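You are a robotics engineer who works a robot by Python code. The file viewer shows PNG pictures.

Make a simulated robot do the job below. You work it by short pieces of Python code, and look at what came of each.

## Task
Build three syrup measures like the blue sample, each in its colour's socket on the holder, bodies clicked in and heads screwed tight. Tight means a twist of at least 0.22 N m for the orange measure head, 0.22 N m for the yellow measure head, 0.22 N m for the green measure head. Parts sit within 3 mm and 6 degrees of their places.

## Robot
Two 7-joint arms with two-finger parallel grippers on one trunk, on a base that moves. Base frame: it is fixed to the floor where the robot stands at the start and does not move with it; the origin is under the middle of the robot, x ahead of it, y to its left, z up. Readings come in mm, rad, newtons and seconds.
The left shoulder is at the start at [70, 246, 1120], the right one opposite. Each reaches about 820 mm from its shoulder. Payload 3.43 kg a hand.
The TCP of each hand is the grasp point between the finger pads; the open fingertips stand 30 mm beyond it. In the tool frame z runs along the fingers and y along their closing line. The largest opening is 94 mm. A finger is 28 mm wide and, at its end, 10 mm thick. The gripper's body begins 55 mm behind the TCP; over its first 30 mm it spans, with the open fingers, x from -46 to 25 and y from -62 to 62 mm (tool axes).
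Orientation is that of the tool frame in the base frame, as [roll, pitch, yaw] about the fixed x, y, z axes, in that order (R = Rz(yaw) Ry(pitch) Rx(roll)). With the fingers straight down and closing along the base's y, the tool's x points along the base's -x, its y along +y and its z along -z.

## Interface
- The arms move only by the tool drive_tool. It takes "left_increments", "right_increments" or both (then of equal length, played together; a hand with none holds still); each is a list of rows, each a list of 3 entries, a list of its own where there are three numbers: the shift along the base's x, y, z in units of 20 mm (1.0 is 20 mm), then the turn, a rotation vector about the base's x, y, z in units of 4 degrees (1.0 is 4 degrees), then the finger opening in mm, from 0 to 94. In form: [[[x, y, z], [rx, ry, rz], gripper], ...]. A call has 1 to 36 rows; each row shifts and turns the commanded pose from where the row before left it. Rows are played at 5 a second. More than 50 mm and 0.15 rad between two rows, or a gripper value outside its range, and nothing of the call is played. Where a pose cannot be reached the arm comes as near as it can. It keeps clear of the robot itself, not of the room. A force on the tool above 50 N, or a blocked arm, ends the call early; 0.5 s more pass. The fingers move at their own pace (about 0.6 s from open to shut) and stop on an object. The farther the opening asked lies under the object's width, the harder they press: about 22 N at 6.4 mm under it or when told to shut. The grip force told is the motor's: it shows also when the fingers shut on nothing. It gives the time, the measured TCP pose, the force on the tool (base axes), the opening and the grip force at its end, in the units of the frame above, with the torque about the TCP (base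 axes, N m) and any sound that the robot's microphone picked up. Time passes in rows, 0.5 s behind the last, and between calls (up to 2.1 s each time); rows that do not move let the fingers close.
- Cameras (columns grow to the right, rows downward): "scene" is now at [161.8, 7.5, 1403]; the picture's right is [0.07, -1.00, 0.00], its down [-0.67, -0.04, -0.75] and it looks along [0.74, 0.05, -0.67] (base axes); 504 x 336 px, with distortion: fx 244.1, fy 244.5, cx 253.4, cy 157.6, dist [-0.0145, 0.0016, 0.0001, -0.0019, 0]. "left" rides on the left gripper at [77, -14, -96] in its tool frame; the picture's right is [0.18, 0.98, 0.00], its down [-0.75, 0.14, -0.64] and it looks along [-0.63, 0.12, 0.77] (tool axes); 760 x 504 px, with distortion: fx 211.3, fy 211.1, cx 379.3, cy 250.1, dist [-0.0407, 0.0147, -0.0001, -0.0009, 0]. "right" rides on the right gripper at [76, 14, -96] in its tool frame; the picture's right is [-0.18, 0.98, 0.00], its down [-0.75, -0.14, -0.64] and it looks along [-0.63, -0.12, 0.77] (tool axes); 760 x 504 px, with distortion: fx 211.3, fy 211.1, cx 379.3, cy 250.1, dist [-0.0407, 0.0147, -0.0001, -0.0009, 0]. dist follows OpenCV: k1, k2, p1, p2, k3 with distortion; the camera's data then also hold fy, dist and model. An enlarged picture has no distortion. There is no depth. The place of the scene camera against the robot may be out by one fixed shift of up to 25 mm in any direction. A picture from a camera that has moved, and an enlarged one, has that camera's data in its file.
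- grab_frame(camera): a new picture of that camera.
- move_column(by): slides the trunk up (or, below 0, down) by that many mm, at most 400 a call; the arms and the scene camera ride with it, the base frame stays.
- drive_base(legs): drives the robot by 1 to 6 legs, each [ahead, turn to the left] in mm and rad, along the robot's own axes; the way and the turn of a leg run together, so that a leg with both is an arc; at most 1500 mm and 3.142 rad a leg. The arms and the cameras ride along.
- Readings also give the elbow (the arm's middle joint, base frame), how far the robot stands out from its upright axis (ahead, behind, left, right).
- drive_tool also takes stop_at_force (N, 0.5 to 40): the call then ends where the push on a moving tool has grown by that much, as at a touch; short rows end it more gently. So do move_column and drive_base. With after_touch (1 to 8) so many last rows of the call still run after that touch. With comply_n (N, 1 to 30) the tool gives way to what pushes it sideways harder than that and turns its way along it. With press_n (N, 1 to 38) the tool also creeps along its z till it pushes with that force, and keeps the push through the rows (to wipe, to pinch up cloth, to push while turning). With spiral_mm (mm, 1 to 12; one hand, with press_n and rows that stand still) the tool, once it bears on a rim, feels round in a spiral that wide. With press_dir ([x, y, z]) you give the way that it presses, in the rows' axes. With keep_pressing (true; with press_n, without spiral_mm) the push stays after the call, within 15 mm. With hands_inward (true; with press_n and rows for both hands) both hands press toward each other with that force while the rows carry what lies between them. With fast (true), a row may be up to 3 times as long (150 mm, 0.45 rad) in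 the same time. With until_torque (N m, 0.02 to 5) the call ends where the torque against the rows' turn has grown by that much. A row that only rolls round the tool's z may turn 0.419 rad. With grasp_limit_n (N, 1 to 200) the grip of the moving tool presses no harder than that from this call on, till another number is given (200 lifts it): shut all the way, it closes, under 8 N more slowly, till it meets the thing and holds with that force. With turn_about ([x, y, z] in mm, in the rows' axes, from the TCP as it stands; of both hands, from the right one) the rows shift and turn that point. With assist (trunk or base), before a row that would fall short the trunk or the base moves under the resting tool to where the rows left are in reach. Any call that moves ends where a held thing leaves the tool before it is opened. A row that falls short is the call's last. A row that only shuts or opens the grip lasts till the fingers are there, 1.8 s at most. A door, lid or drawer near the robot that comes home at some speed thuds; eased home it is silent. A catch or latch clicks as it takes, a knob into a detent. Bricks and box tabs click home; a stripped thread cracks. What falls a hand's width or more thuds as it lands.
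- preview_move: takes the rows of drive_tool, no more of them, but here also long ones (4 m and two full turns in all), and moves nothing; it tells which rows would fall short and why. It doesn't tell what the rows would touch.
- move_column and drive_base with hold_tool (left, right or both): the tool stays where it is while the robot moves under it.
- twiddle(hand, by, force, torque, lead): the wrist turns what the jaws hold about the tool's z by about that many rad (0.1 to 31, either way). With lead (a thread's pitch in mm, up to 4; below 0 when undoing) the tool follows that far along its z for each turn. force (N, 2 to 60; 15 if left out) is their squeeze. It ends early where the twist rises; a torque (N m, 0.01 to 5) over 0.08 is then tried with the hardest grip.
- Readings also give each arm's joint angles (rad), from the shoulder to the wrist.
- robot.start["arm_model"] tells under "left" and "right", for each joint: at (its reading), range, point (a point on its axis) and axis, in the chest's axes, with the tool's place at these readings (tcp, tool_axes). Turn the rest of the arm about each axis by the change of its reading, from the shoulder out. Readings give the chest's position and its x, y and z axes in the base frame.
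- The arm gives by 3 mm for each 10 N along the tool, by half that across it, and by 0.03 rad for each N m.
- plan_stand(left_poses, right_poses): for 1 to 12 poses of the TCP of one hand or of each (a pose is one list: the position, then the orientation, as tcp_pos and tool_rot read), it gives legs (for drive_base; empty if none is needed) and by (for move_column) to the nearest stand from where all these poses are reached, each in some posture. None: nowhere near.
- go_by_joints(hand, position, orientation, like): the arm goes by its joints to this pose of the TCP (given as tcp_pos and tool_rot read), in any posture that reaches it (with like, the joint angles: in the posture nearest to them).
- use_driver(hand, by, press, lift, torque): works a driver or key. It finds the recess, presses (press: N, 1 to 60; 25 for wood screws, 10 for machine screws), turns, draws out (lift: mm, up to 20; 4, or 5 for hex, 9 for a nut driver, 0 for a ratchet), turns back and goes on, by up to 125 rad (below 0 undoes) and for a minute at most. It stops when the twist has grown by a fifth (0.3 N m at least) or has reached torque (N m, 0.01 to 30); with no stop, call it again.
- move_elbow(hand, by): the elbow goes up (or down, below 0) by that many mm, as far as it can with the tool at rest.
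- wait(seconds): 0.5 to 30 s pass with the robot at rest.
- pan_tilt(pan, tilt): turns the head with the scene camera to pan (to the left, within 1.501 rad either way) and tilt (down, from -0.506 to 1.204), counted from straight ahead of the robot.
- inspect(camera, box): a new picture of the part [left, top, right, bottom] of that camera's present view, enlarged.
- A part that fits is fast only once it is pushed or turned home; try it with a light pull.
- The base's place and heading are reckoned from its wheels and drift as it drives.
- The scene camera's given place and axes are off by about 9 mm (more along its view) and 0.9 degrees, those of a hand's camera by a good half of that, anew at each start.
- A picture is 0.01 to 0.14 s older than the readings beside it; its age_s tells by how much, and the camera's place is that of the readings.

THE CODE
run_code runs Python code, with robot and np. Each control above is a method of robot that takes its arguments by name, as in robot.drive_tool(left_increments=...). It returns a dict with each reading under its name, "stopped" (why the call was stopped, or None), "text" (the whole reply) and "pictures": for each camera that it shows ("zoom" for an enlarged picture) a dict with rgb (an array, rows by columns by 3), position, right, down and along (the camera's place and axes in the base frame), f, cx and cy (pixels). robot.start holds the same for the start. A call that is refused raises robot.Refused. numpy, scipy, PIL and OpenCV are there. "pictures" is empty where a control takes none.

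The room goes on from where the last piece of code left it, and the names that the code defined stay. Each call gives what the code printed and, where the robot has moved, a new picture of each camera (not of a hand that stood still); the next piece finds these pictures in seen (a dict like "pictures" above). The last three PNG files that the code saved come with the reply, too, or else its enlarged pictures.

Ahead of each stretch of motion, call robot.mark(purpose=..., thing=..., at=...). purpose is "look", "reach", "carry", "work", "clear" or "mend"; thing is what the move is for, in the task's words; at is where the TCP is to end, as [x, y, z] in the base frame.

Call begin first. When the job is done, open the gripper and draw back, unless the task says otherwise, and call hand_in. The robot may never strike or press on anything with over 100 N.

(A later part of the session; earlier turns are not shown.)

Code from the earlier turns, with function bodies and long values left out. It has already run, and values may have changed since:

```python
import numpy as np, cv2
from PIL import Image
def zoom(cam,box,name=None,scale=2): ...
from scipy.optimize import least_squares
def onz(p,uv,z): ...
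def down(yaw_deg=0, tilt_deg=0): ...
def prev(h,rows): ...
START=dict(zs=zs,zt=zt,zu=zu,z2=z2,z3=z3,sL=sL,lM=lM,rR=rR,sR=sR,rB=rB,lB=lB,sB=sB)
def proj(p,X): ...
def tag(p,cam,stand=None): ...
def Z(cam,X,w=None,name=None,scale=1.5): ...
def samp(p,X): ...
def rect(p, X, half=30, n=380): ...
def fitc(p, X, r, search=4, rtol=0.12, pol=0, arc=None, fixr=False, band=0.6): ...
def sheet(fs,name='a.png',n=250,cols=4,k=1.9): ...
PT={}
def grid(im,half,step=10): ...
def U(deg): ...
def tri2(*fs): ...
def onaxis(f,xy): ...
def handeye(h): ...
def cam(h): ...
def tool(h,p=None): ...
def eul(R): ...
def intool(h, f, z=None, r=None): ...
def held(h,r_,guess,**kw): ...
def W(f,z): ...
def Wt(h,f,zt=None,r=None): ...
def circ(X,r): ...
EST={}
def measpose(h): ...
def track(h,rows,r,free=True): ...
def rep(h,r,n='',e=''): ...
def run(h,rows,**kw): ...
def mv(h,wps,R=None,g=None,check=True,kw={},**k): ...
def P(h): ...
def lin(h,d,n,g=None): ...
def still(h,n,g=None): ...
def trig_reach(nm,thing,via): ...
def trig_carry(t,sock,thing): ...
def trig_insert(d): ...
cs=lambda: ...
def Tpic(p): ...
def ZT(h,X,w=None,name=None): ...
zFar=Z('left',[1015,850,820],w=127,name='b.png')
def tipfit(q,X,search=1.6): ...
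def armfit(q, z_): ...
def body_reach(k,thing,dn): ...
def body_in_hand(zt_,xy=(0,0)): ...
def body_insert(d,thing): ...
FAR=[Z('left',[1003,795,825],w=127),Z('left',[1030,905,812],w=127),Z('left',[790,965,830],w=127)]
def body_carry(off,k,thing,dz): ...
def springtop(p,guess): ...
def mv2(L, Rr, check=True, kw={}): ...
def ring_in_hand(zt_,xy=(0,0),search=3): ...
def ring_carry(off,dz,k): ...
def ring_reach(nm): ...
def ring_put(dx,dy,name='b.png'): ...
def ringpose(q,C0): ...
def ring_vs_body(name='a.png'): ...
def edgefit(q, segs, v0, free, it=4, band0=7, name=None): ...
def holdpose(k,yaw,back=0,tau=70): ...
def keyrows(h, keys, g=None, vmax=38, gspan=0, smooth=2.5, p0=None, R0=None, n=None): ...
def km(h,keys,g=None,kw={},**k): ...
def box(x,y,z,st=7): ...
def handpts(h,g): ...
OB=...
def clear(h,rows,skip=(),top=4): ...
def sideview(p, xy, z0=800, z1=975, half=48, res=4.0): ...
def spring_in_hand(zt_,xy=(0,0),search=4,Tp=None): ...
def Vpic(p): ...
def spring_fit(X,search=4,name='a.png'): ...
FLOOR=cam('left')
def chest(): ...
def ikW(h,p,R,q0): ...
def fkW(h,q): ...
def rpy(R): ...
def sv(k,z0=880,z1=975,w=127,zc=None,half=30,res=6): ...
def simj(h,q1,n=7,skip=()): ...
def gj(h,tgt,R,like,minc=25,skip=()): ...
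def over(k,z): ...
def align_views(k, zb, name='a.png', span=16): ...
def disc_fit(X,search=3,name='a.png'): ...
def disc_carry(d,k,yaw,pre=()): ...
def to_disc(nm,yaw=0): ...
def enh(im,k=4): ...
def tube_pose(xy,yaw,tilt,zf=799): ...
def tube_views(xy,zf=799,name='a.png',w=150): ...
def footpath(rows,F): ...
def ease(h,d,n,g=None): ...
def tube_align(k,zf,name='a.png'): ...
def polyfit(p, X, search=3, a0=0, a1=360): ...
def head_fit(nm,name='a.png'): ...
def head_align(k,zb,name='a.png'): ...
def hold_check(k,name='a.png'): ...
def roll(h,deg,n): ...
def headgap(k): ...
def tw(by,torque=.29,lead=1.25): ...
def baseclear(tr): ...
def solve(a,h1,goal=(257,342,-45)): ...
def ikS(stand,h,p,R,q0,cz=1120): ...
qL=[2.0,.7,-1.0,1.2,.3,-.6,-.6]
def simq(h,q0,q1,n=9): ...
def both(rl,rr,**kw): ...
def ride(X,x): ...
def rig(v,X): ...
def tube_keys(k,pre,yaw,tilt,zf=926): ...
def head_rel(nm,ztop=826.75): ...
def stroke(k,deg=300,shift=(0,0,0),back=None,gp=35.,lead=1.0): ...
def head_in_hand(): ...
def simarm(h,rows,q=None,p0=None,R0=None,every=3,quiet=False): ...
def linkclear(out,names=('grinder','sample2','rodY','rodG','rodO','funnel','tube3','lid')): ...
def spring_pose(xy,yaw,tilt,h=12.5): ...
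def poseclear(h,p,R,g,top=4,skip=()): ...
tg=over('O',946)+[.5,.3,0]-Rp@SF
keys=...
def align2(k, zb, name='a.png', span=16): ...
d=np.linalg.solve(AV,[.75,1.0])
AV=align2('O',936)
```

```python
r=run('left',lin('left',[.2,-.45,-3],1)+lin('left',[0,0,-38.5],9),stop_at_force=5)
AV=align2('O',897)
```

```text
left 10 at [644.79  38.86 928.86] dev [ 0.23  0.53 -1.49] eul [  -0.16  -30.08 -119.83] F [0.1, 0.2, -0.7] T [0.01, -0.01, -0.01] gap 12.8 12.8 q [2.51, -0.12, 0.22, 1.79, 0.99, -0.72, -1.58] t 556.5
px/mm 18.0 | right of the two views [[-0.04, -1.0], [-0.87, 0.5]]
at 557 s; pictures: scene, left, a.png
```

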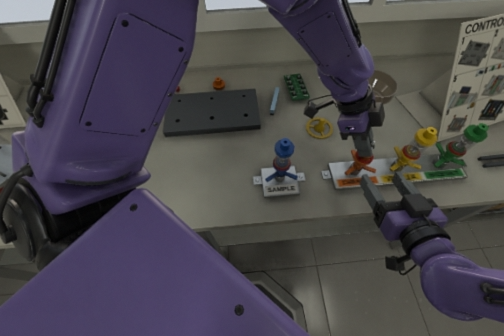

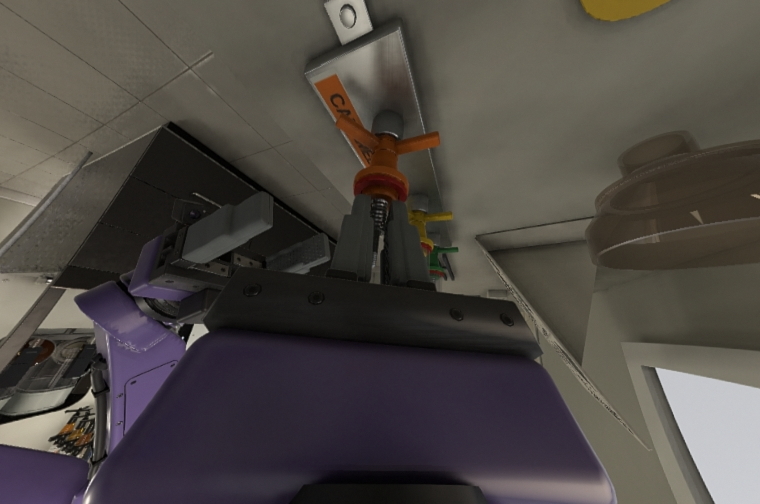

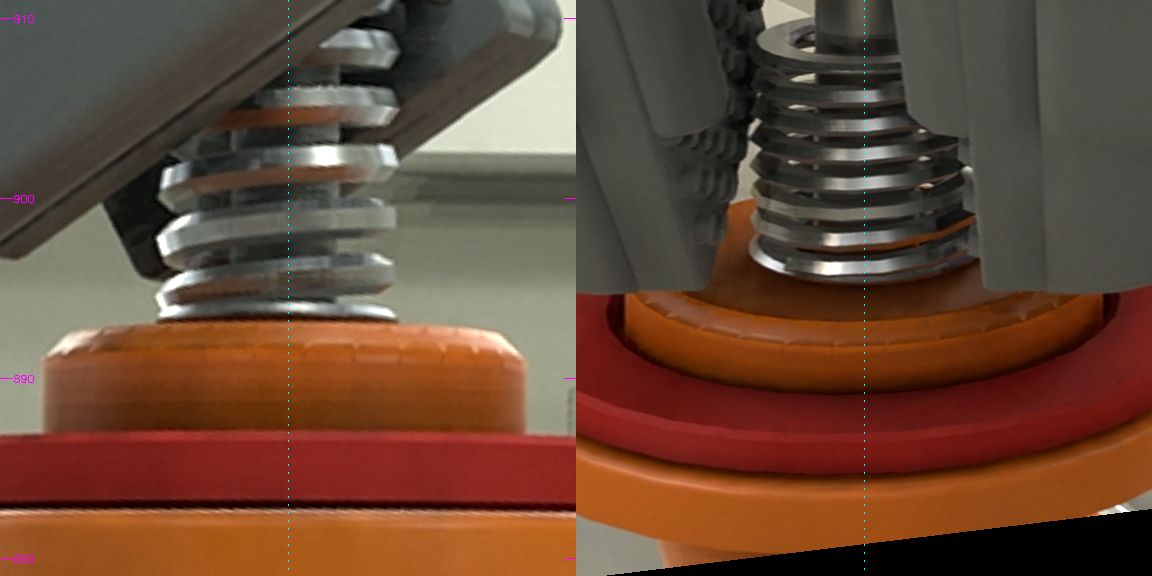

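```python
OB['springO']=(*PT['sockO'][:2],7,915)
p,Rc_=EST['left']; Rd=down(10); g=np.r_[PT['disc3'][:2],838.5]
keys=[(p-Rc_[:,2]*55+[0,0,15],Rc_),(np.array([730,130,1020.]),down(-98,18)),(np.array([805,330,1020.]),down(-48,6)),(np.array([900,570,960.]),down(0)),(g+[-10,-14,60],Rd),(g+[0,0,28],Rd),(g,Rd)]
rows=still('left',1,34)+keyrows('left',keys,34); print(len(rows)); clear('left',rows,top=8); prev('left',rows); o=simarm('left',rows,every=6); linkclear(o)
```

```text
28
clearance [('disc3', (2.1, 27)), ('flangeO', (4.8, 0)), ('table', (9.5, 27)), ('springO', (9.7, 0)), ('rodO', (13.7, 0)), ('frame', (19.7, 27)), ('bring', (37.5, 26)), ('sample2', (38.0, 0))]
every row is in reach
0 [645.  39. 929.] [ 2.51 -0.12  0.22  1.79  0.99 -0.72 -1.57] 0.0 elbow [ 566.  325. 1328.]
6 [ 720.  123. 1015.] [ 2.79 -0.19 -0.02  1.87  0.93 -0.97 -1.14] 0.0 elbow [ 507.  361. 1371.]
12 [ 793.  297. 1020.] [ 2.82 -0.27 -0.45  2.03  0.89 -1.05 -0.69] 0.0 elbow [ 491.  361. 1374.]
18 [871. 496. 979.] [ 2.56  0.03 -0.9   1.88  0.86 -1.07 -0.42] 0.0 elbow [ 600.  394. 1346.]
24 [966. 675. 892.] [ 2.22  0.65 -0.99  1.2   0.91 -1.21 -0.15] 0.0 elbow [ 716.  509. 1232.]
27 [978. 692. 838.] [ 2.05  0.78 -0.87  1.03  0.92 -1.19 -0.13] 0.0 elbow [ 729.  530. 1186.]
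links [('frame', (22, 27)), ('wall', (57, 27)), ('sample2', (104, 0)), ('rodO', (132, 0))] max err 0.0
at 557 s; pictures: scene
```

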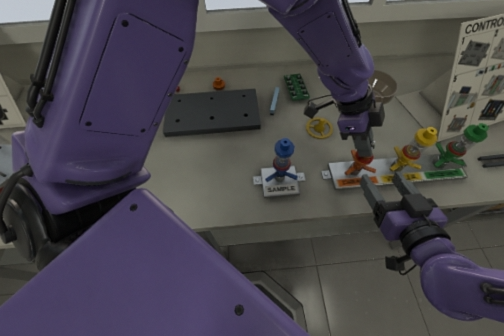

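```python
robot.mark(purpose='reach',thing='valve disc for the orange measure',at=np.r_[PT['disc3'][:2],834.5].tolist())
r=run('left',rows); print(r['left_elbow'])
def disc_rel(X):
    z=Z('left',X-[0,0,4]); pt,R=tool('left',z)
    a=fitc(z,X,3.55,search=3,rtol=.08,band=.25,pol=1); b=fitc(z,a['X']+[0,0,.6],6.8,search=.8,rtol=.08,band=.25,arc=(-100,100)); c=fitc(z,np.r_[a['X'][:2],X[2]-10.6],12.4,search=1.5,rtol=.06,band=.3,arc=(120,260))
    for f_ in(a,b,c): print(f_['X']-pt,round(f_['r'],2),round(f_['inl'],2))
    sheet([('hole',a),('boss',b),('foot',c)],'a.png',n=260,k=1.6); return b['X']-pt,pt
db,pt=disc_rel(PT['disc3']); print(pt)
Image.fromarray(sv('O',860,950,w=200,half=40,res=6)).save('b.png')
```

```text
left 28 at [977.9  693.04 838.54] dev [-0.    1.36  0.1 ] eul [-0.02  0.03  9.97] F [-0.1, 0.3, 0.4] T [-0.02, 0.01, -0.01] gap 33.4 0.1 q [2.08, 0.8, -0.86, 1.03, 0.86, -1.18, -0.12] t 562.9
[726.2, 538.0, 1190.1]
[ -0.16  -3.18 -27.78] 3.62 0.93
[ -0.25  -3.41 -27.18] 6.64 0.79
[ -0.9   -3.4  -38.38] 12.13 1.0
[977.89 694.11 837.49]
at 563 s; pictures: scene, left, a.png, b.png
```

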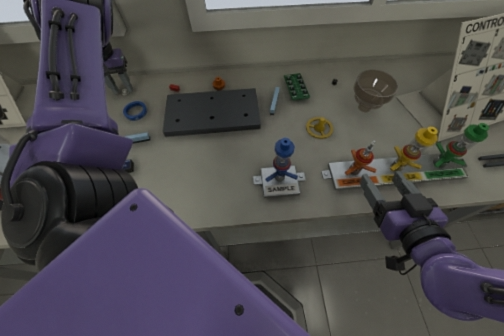

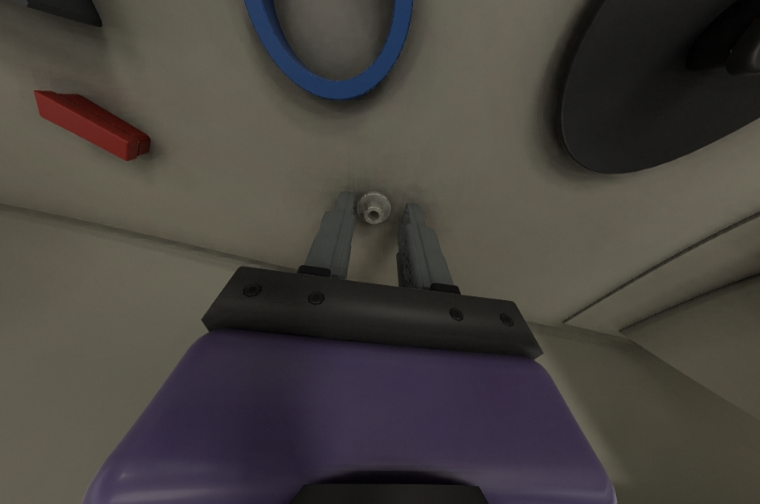

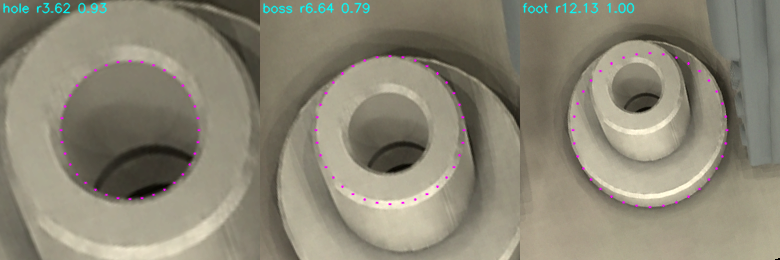

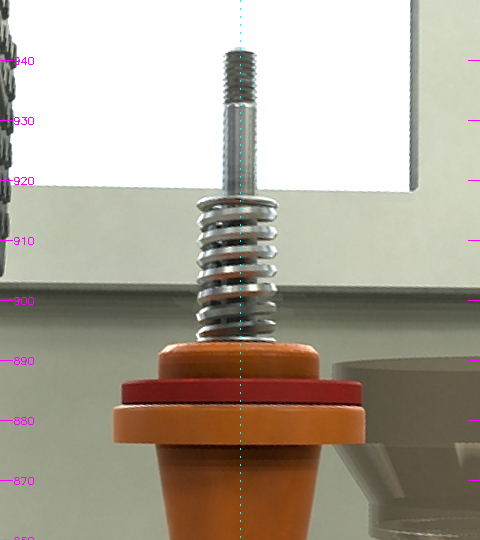

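```python
r=run('left',lin('left',[-.6,-3.4,-3.5],2)+still('left',3,6))
q=ZT('left',[0,0,-28]); a=fitc(q,[0,0,-24.8],3.6,search=3,rtol=.08,band=.25,pol=1); c=fitc(q,[0,0,-35.4],12.2,search=3,rtol=.06,band=.3,arc=(120,240)); print(a['X'],a['r'],c['X'],c['r']); Image.fromarray(np.clip(q['rgb']*1.7,0,255).astype(np.uint8)).save('a.png')
OB.pop('disc3',None)
p,Rc_=EST['left']; SBd=p[2]-798.7; Rp=down(-90); tg=over('O',945.5+SBd)+[-.5,0,0]
keys=[(p+[-8,-8,55],Rc_),(np.array([900,570,960.]),down(-5)),(np.array([800,330,1015.]),down(-45)),(np.array([715,120,1020.]),down(-80)),(tg+[8,12,20],Rp),(tg,Rp)]
rows=keyrows('left',keys); print(len(rows),SBd); clear('left',rows,top=7); prev('left',rows); linkclear(simarm('left',rows,quiet=True))
```

```text
left 5 at [977.25 689.81 835.24] dev [-0.13  0.41  0.52] eul [-0.02  0.05  9.94] F [-0.1, 0.0, 0.2] T [-0.05, -0.03, -0.02] gap 13.5 16.8 q [2.07, 0.79, -0.85, 1.03, 0.86, -1.17, -0.12] t 564.6
   stopped: None {'left_mean force': [-0.28, 0.25, 0.15]}
[  0.28  -0.07 -24.8 ] 3.4233777847024056 [ -0.3   -0.15 -35.4 ] 12.152909412283165
25 36.544787696288836
clearance [('table', (8.6, 0)), ('rodO', (12.0, 24)), ('frame', (20.7, 0)), ('springO', (37.0, 24)), ('bring', (37.2, 1)), ('wall', (55.6, 0)), ('flangeO', (61.0, 24))]
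every row is in reach
links [('frame', (23, 0)), ('wall', (58, 0)), ('rodY', (172, 24)), ('rodO', (177, 24))] max err 0.0
at 565 s; pictures: scene, left, a.png
```

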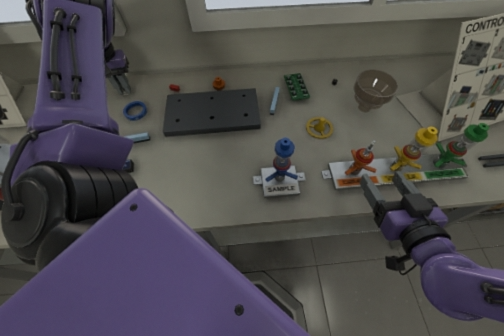

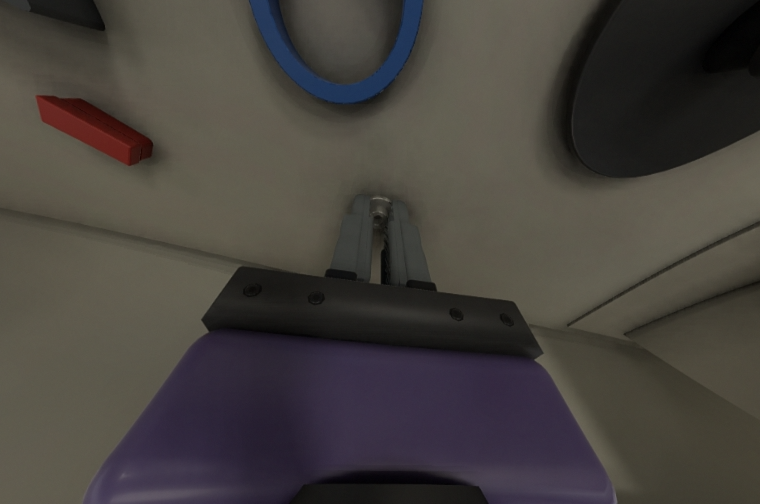

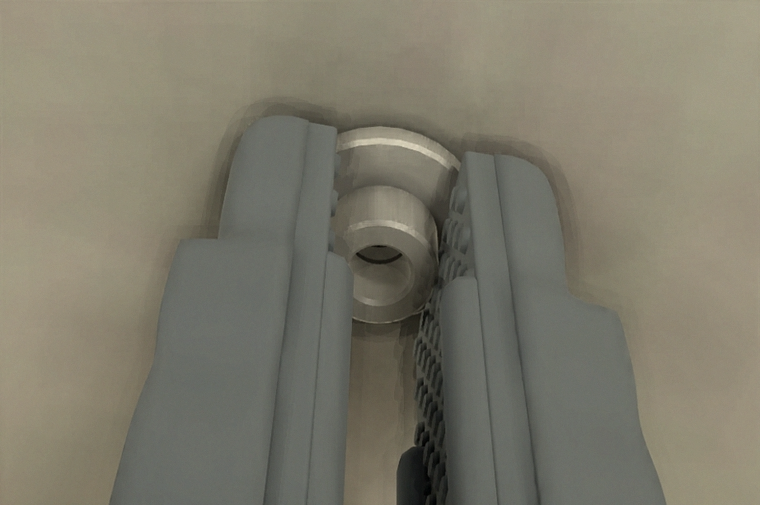

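```python
robot.mark(purpose='carry',thing='valve disc for the orange measure',at=over('O',915+SBd).tolist())
r=km('left',keys)
AV=align2('O',946)
```

```text
left 25 at [636.36  25.66 983.18] dev [-1.3   0.21  2.84] eul [ -0.02   0.05 -90.01] F [0.6, -0.4, -0.1] T [-0.01, 0.0, 0.01] gap 13.5 16.6 q [2.52, -0.2, 0.44, 1.49, 0.21, -1.19, 0.02] t 570.1
   elbow [541.0, 309.7, 1327.3]
px/mm 18.0 | right of the two views [[-0.04, -1.0], [-1.0, -0.0]]
at 570 s; pictures: scene, left, a.png
```

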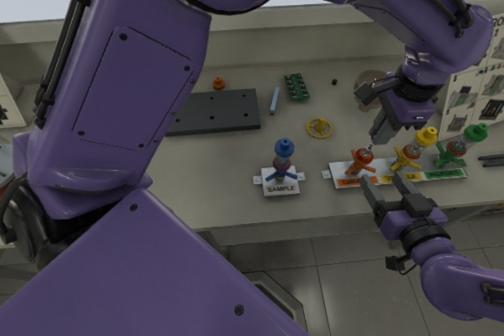

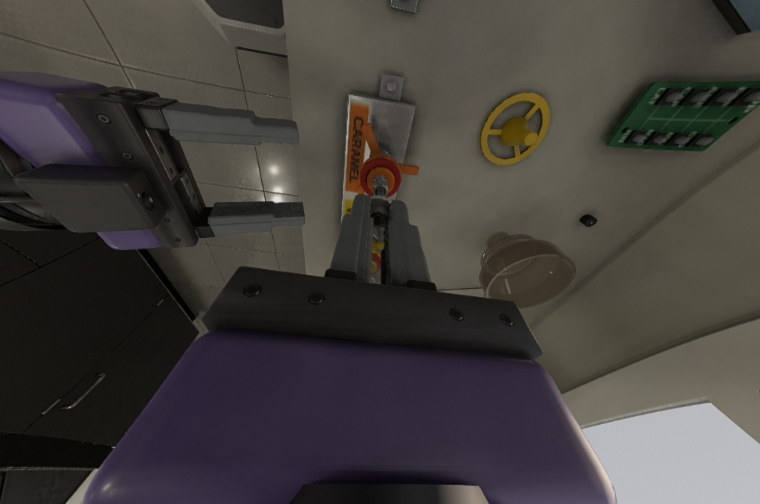

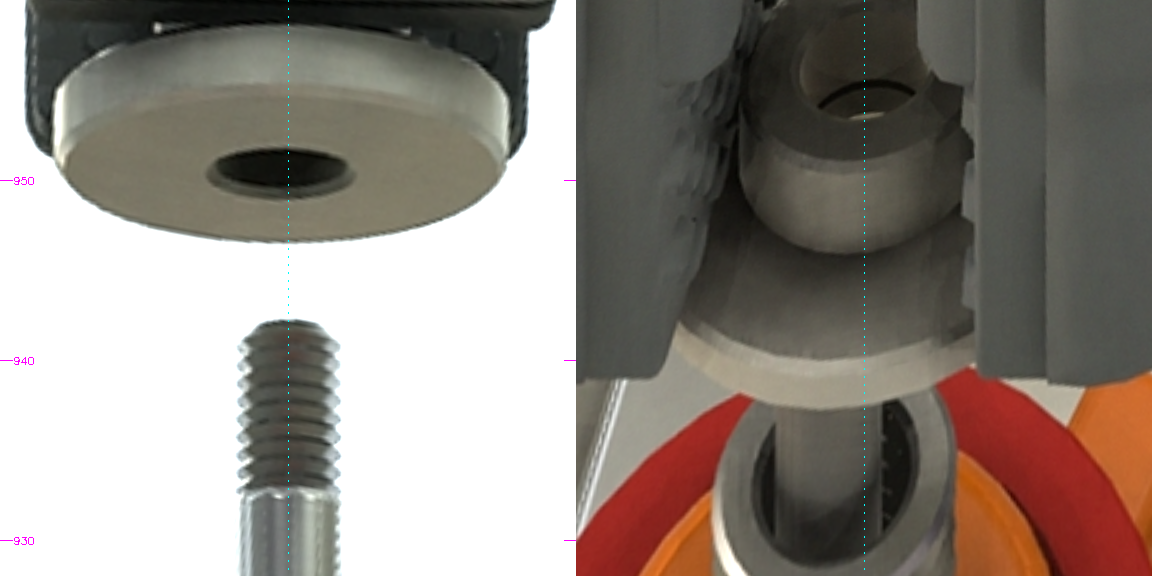

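```python
d=np.linalg.solve(AV,[.5,-1.86]); print(d)
r=run('left',lin('left',np.r_[d,-3],2)+lin('left',[0,0,-10],4),stop_at_force=4)
AV=align2('O',937)
```

```text
[ 1.86 -0.58]
left 6 at [637.69  24.49 970.02] dev [-1.31 -1.5  -0.39] eul [ -0.05   0.1  -90.01] F [0.4, 0.4, -0.8] T [-0.01, -0.01, -0.01] gap 13.5 17.0 q [2.49, -0.21, 0.43, 1.49, 0.2, -1.16, 0.0] t 571.8
px/mm 18.0 | right of the two views [[-0.04, -1.0], [-1.0, 0.0]]
at 572 s; pictures: scene, left, a.png
```

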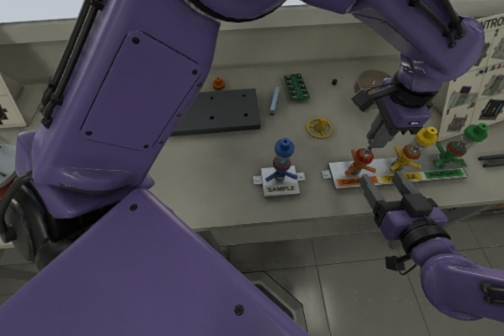

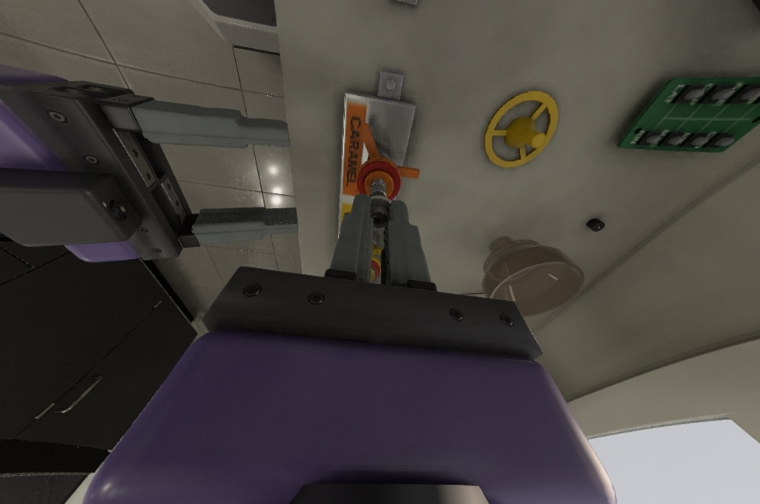

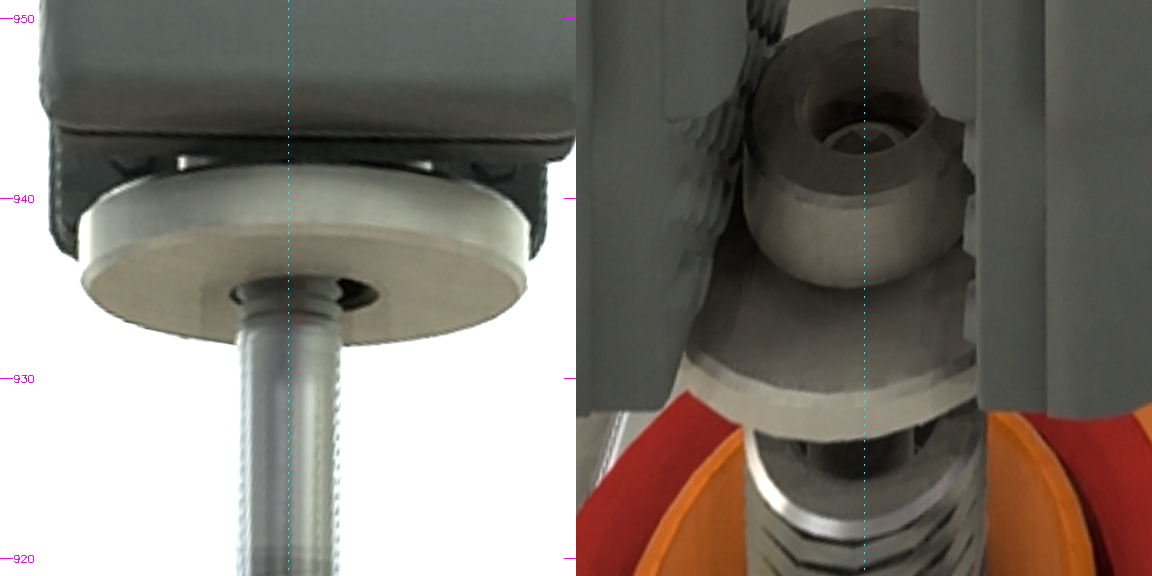

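```python
r=run('left',lin('left',[.25,.75,0],2)+lin('left',[0,0,-4],2)+lin('left',[0,0,-13],4),stop_at_force=5)
AV=align2('O',922)
```

```text
left 8 at [637.87  25.56 953.05] dev [-0.19  0.8   0.06] eul [ -0.06   0.12 -90.  ] F [0.1, -0.1, -0.4] T [-0.05, 0.02, 0.04] gap 13.5 16.9 q [2.47, -0.22, 0.42, 1.5, 0.18, -1.11, -0.01] t 573.9
px/mm 18.0 | right of the two views [[-0.04, -1.0], [-1.0, -0.0]]
at 574 s; pictures: scene, left, a.png
```

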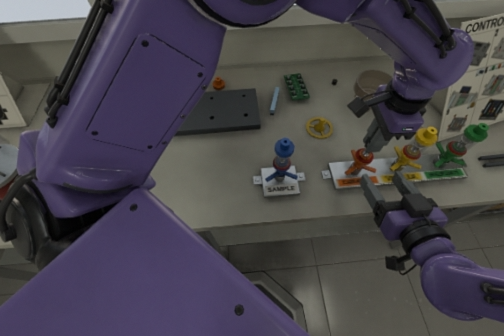

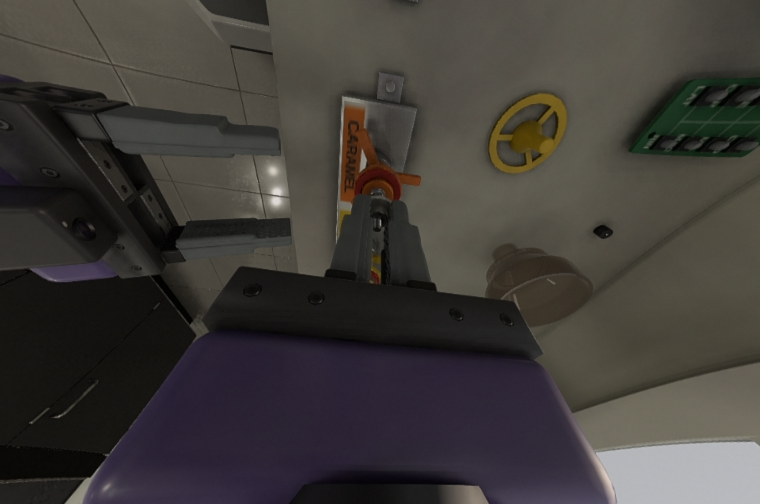

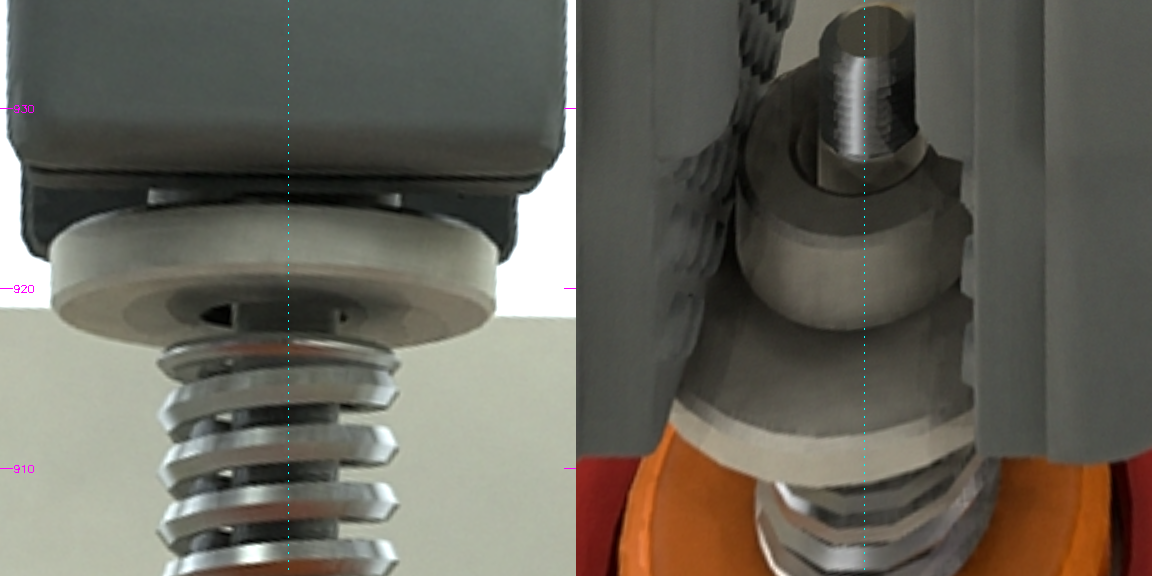

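```python
def desc(n,p_): print(n,p_.get('cam'),p_.get('stand'),np.round(p_['position']),np.round(p_['along'],2),round(p_['f']))
for n,v in (('FAR',FAR),('zFar',zFar)):
    if isinstance(v,dict) and 'rgb' in v: desc(n,v)
    elif isinstance(v,dict): [desc(n+':'+k_,p_) for k_,p_ in v.items()]
    else: [desc(n+':%d'%i,p_) for i,p_ in enumerate(v)]
for k_,p_ in START.items(): 
    try: desc('START:'+k_,p_)
    except Exception as e: print(k_,type(p_))
```

```text
FAR:0 left 1 [839. 477. 983.] [ 0.63  0.13 -0.77] 1215
FAR:1 left 1 [839. 477. 983.] [ 0.63  0.13 -0.77] 1223
FAR:2 left 1 [839. 477. 983.] [ 0.63  0.13 -0.77] 1178
zFar left 1 [843. 375. 987.] [ 0.63  0.13 -0.77] 1215
START:zs None None [ 162.    8. 1403.] [ 0.74  0.05 -0.67] 1448
START:zt None None [ 162.    8. 1403.] [ 0.74  0.05 -0.67] 1446
START:zu None None [ 162.    8. 1403.] [ 0.74  0.05 -0.67] 1443
START:z2 None None [ 282.   10. 1185.] [ 0.63 -0.12 -0.77] 994
START:z3 None None [ 385.  348. 1148.] [ 0.63  0.12 -0.77] 431
START:sL None None [ 162.    8. 1403.] [ 0.74  0.05 -0.67] 717
START:lM None None [ 385.  348. 1148.] [ 0.63  0.12 -0.77] 582
START:rR None None [ 282.   10. 1185.] [ 0.63 -0.12 -0.77] 598
START:sR None None [ 162.    8. 1403.] [ 0.74  0.05 -0.67] 800
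START:rB None None [ 282.   10. 1185.] [ 0.63 -0.12 -0.77] 486
START:lB None None [ 385.  348. 1148.] [ 0.63  0.12 -0.77] 347
START:sB None None [ 162.    8. 1403.] [ 0.74  0.05 -0.67] 380
at 574 s; pictures: none, as the robot has not moved
```

```python
Image.fromarray(enh(FAR[2]['rgb'],3)).save('a.png')
Image.fromarray(np.clip(START['sL']['rgb']*1.5,0,255).astype(np.uint8)).save('b.png')
Image.fromarray(np.clip(START['lB']['rgb']*1.5,0,255).astype(np.uint8)).save('c.png')
for p_ in FAR: print(proj(p_,[790,965,820]))
print(proj(START['sL'],[790,965,820]),proj(START['lB'],[790,965,820]),proj(START['lM'],[790,965,820]),proj(FLOOR,[790,965,820]),proj(FLOOR,[678,880,900]))
```

```text
[2895.3  -582.11]
[2679.85 -658.69]
[2313.04  817.39]
[ 27.11 150.37] [705.09 531.8 ] [783.27 406.58] [742.04 464.99] [1062.79  554.03]
at 574 s; pictures: a.png, b.png, c.png
```

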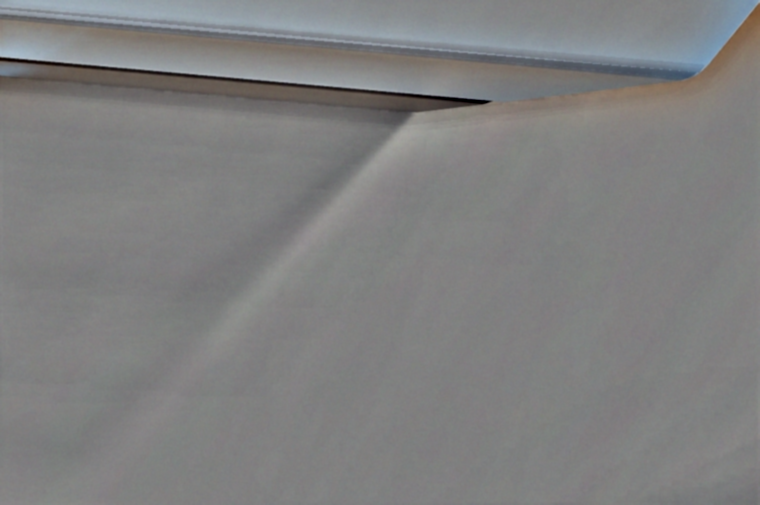

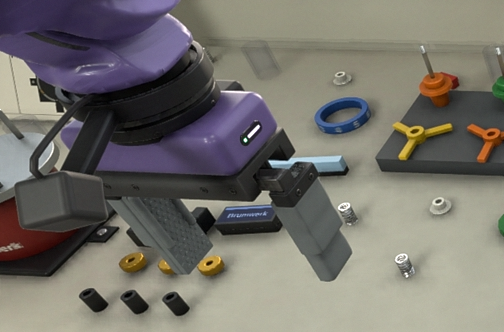

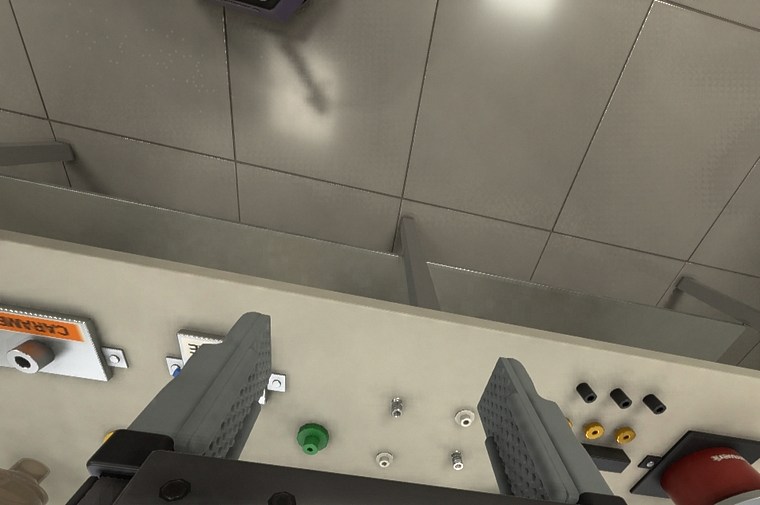

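```python
Image.fromarray(np.hstack([grid(enh(rect(FLOOR,[790,930,z_],130,520),6),130,10) for z_ in(799,848.5)])).save('a.png')
sc3=tag(robot.grab_frame(camera='scene')['pictures']['scene'],'scene'); print(proj(sc3,[777,975,820]),proj(sc3,[666,888,950]))
zs3=tag(zoom('scene',[0,95,126,179]),'scene'); Image.fromarray(np.clip(zs3['rgb']*1.5,0,255).astype(np.uint8)).save('b.png')
Image.fromarray(np.clip(FLOOR['rgb'][280:504,560:760]*1.5,0,255).astype(np.uint8)).resize((800,896),Image.BICUBIC).save('c.png')
```

```text
[  5.41 142.34] [-31.33 147.2 ]
at 574 s; pictures: a.png, b.png, c.png
```

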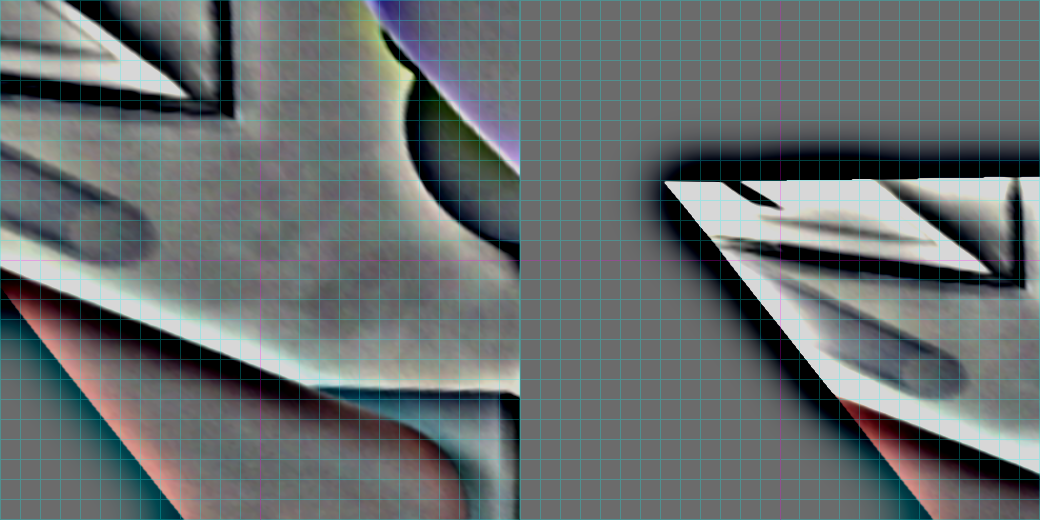

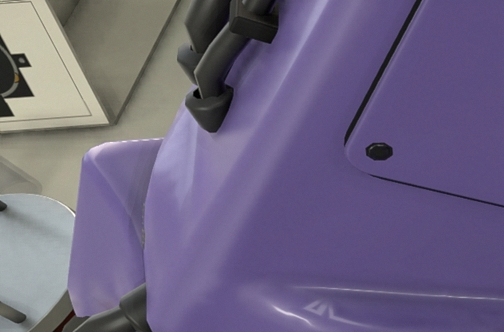

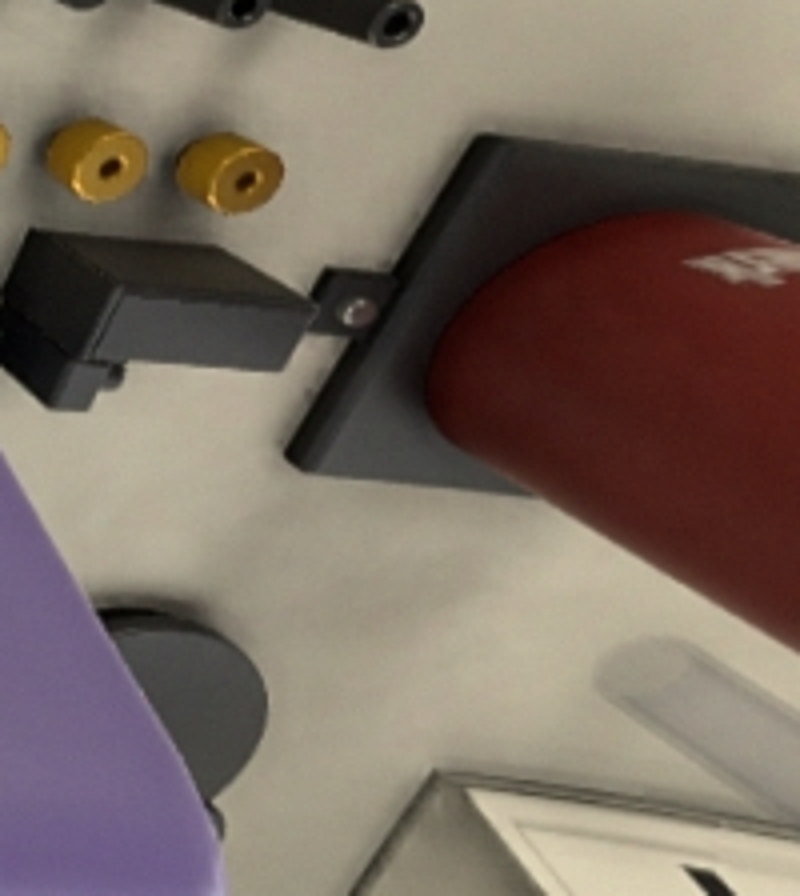

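```python
T3=np.array([794.,1014.]); OB['tube3']=(*T3,19,850); OB['grinder2']=(636,893,80,985); OB['rodO']=(*PT['sockO'][:2],3,940); OB['discO']=(*PT['sockO'][:2],12.5,920)
p,Rc_=EST['left']; g,Rg=tube_pose(T3,82,15); print(g,ikW('left',g,Rg,qL))
keys=[(p+[0,0,42],Rc_),(np.array([725,130,1020.]),down(-72,2)),(np.array([805,400,1045.]),down(-12,6)),(np.array([815,700,1040.]),down(42,12)),(np.array([803,925,1000.]),down(76,15)),(g-Rg[:,2]*80,Rg),(g-Rg[:,2]*42,Rg)]
rel=lin('left',[0,0,-1.5],1,13.5*0+6)+still('left',1,30)
rows=keyrows('left',keys,52); print(len(rows)); clear('left',rows,top=9); prev('left',rows); o=simarm('left',rows,every=4); linkclear(o,names=('grinder','grinder2','sample2'))
poseclear('left',g,Rg,52,6)
```

```text
[ 793.32 1009.18  860.75] (array([ 2.38,  1.25, -1.57,  0.9 ,  1.09, -1.06,  0.47]), np.float64(0.0016009590260681883))
33
clearance [('grinder', (8.9, 31)), ('discO', (14.2, 0)), ('rodO', (20.1, 2)), ('springO', (21.3, 0)), ('tube3', (23.2, 32)), ('grinder2', (26.8, 31)), ('flangeO', (34.8, 0)), ('other', (34.9, 0)), ('gsheet', (50.2, 32))]
every row is in reach
0 [638.  26. 960.] [ 2.48 -0.21  0.42  1.5   0.18 -1.12 -0.01] 0.0 elbow [ 545.  300. 1319.]
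4 [ 698.   98. 1012.] [ 2.66 -0.04  0.29  1.67  0.21 -1.15  0.03] 0.0 elbow [ 553.  362. 1358.]
8 [ 754.  228. 1029.] [ 2.91  0.06 -0.01  1.95  0.21 -1.04  0.16] 0.0 elbow [ 533.  432. 1389.]
12 [ 794.  364. 1042.] [ 2.91 -0.24 -0.55  2.09  0.7  -1.07 -0.07] 0.0 elbow [ 480.  385. 1387.]
16 [ 809.  510. 1043.] [ 2.88 -0.15 -0.93  2.14  0.65 -1.    0.01] 0.0 elbow [ 503.  407. 1390.]
20 [ 814.  659. 1041.] [ 2.81  0.05 -1.27  2.02  0.63 -0.94  0.11] 0.0 elbow [ 554.  448. 1384.]
24 [ 809.  807. 1021.] [ 2.76  0.39 -1.51  1.73  0.66 -0.94  0.26] 0.0 elbow [ 614.  520. 1352.]
28 [799. 944. 980.] [ 2.76  0.81 -1.69  1.28  0.73 -1.03  0.5 ] 0.0 elbow [ 651.  614. 1281.]
32 [792. 998. 901.] [ 2.78  1.12 -1.73  1.01  0.75 -1.    0.55] 0.0 elbow [ 655.  667. 1210.]
links [('grinder', (61, 32)), ('grinder2', (72, 32)), ('gsheet', (125, 32)), ('sample2', (194, 0))] max err 0.0
clearance [('grinder', (4.8, 0)), ('tube3', (7.0, 0)), ('grinder2', (24.5, 0)), ('table', (29.2, 0)), ('gsheet', (31.7, 0)), ('lid', (99.5, 0))]
at 574 s; pictures: scene
```

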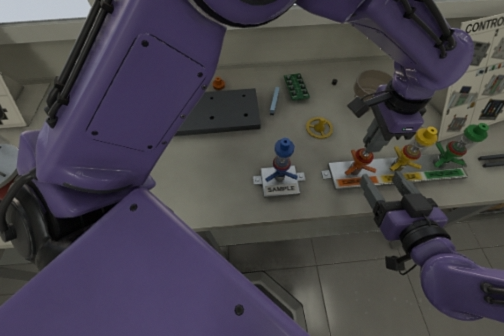

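```python
robot.mark(purpose='reach',thing='clear tube for the orange measure',at=g.tolist())
r=run('left',lin('left',[0,0,-1.3],1,6)+still('left',2,30))
p,Rc_=EST['left']
keys=[(p+[0,0,42],Rc_),(np.array([725,130,1020.]),down(-72,2)),(np.array([805,400,1045.]),down(-12,6)),(np.array([818,680,1045.]),down(44,12)),(np.array([815,830,1030.]),down(72,15))]
rows=keyrows('left',keys,52); assert clear('left',rows,top=6)>8
r=km('left',keys,52)
LG=cam('left')
z=Z('left',np.r_[T3,825],w=150); Image.fromarray(enh(z['rgb'],4)).save('b.png')
Image.fromarray(sv('O',860,950,w=200,half=40,res=6)).save('c.png')
```

```text
left 3 at [637.76  25.84 952.09] dev [-0.26  0.71  0.85] eul [ -0.08   0.14 -90.01] F [-0.7, 0.4, -0.2] T [0.01, -0.02, 0.01] gap 30.3 0.0 q [2.46, -0.22, 0.41, 1.5, 0.18, -1.11, -0.01] t 574.7
   stopped: None {'left_mean force': [0.1, -0.47, 0.07]}
clearance [('discO', (13.9, 0)), ('rodO', (19.6, 2)), ('springO', (21.0, 0)), ('flangeO', (33.9, 0)), ('other', (34.5, 0)), ('grinder', (50.9, 26))]
left 27 at [ 815.59  829.65 1029.46] dev [ 1.46 -0.87 -1.36] eul [  0.02 -15.03  71.97] F [0.3, 0.2, 0.4] T [0.0, 0.03, 0.0] gap 51.9 0.1 q [2.58, 0.43, -1.57, 1.64, 0.85, -1.04, 0.44] t 580.6
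   elbow [649.2, 507.5, 1328.2]
at 581 s; pictures: scene, left, b.png, c.png
```

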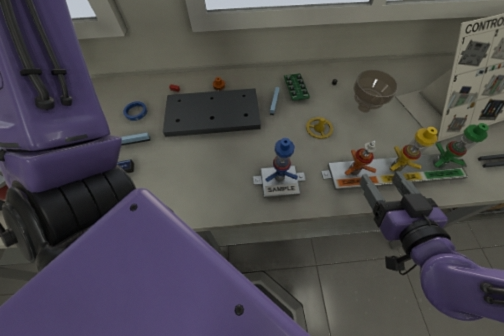

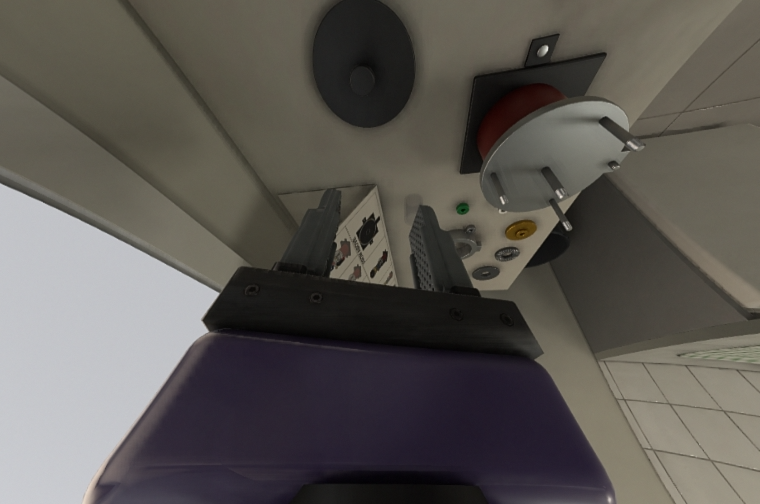

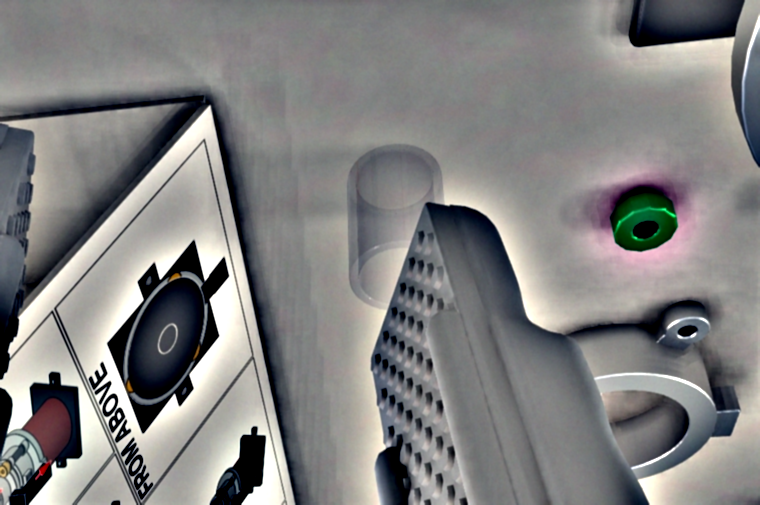

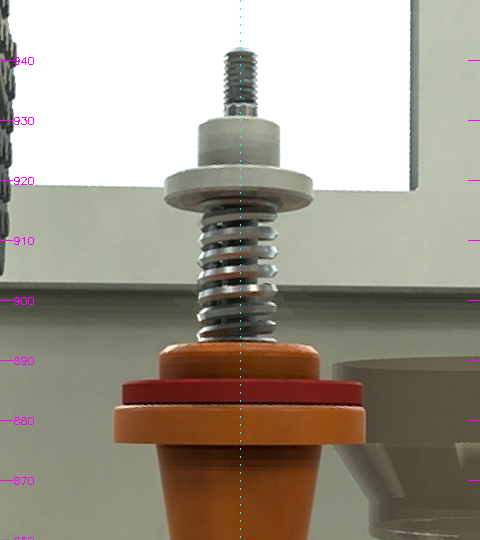

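```python
print('tube foot',onz(z,(394,182),799))
cs_=[onz(LG,uv_,806) for uv_ in[(474,76),(606,54),(460,174)]]; print(cs_); gc=(cs_[1]+cs_[2])/2; print('centre',gc)
edge=[(481,170),(490,200),(520,212),(560,203),(600,177),(624,150),(629,120),(605,99),(565,100),(520,120),(495,143)]
for z_ in (900,920,940,960):
    Pn=np.array([onz(LG,e_,z_)[:2] for e_ in edge]); s=least_squares(lambda v:np.linalg.norm(Pn-v[:2],axis=1)-v[2],[650,890,70]); print(z_,s.x.round(),np.abs(s.fun).max().round(1))
Image.fromarray(np.hstack([grid(rect(LG,[700,950,z_],200,560),200,20) for z_ in(799,935)])).save('a.png')
```

```text
tube foot [ 786.5  1002.81  799.  ]
[array([717.36, 818.5 , 806.  ]), array([589.17, 816.74, 806.  ]), array([712.19, 946.94, 806.  ])]
centre [650.68 881.84 806.  ]
900 [653. 879.  65.] 4.4
920 [667. 864.  58.] 3.9
940 [681. 850.  52.] 3.5
960 [695. 836.  46.] 3.1
at 581 s; pictures: a.png
```

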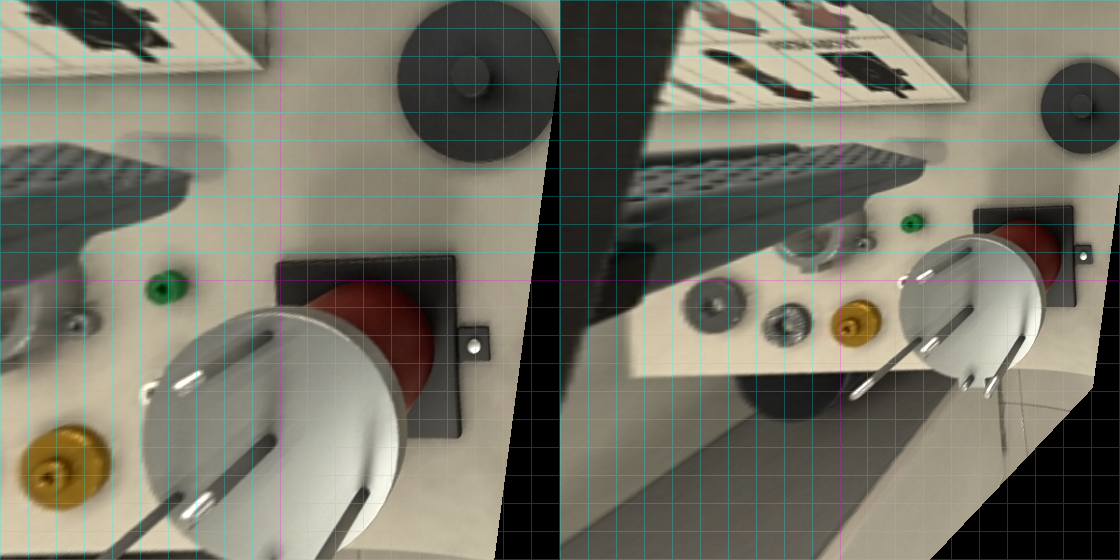

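```python
OB['grinder']=(651,882,68,903); OB['grinder2']=(651,882,54,965); T3=np.array([786.5,1002.8]); OB['tube3']=(*T3,19,850)
g,Rg=tube_pose(T3,85,15)
keys=[(np.array([797,935,975.]),down(82,15)),(g-Rg[:,2]*65,Rg),(g-Rg[:,2]*35,Rg)]
rows=keyrows('left',keys,52); assert clear('left',rows,top=5)>10; o=simarm('left',rows,every=4); linkclear(o,names=('grinder','grinder2'))
poseclear('left',g,Rg,52,5)
robot.mark(purpose='reach',thing='clear tube for the orange measure',at=g.tolist())
r=km('left',keys,52)
z,q=tube_views(T3); pt,R=tool('left',z); print(pt)
```

```text
clearance [('tube3', (17.0, 8)), ('grinder2', (38.2, 8)), ('gsheet', (54.1, 8)), ('grinder', (57.2, 8)), ('table', (63.0, 8))]
0 [ 815.  835. 1027.] [ 2.58  0.45 -1.57  1.63  0.85 -1.04  0.44] 0.0 elbow [ 649.  511. 1326.]
4 [795. 939. 967.] [ 2.61  0.82 -1.67  1.33  0.88 -1.03  0.5 ] 0.0 elbow [ 669.  600. 1270.]
8 [785. 989. 895.] [ 2.62  1.09 -1.67  1.1   0.89 -0.98  0.53] 0.0 elbow [ 669.  652. 1210.]
links [('grinder2', (88, 8)), ('gsheet', (127, 8)), ('grinder', (135, 8)), ('frame', (197, 0))] max err 0.0
clearance [('tube3', (7.0, 0)), ('table', (29.2, 0)), ('grinder2', (35.1, 0)), ('gsheet', (39.1, 0)), ('grinder', (42.4, 0))]
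left 9 at [785.15 988.44 893.27] dev [-0.34 -1.21 -3.23] eul [  0.03 -14.99  85.02] F [0.3, -0.2, -0.4] T [-0.03, -0.02, -0.03] gap 51.9 0.1 q [2.64, 1.09, -1.67, 1.1, 0.87, -0.98, 0.54] t 582.9
   elbow [669.1, 655.3, 1211.8]
[784.5  988.33 890.87]
at 583 s; pictures: scene, left, a.png
```

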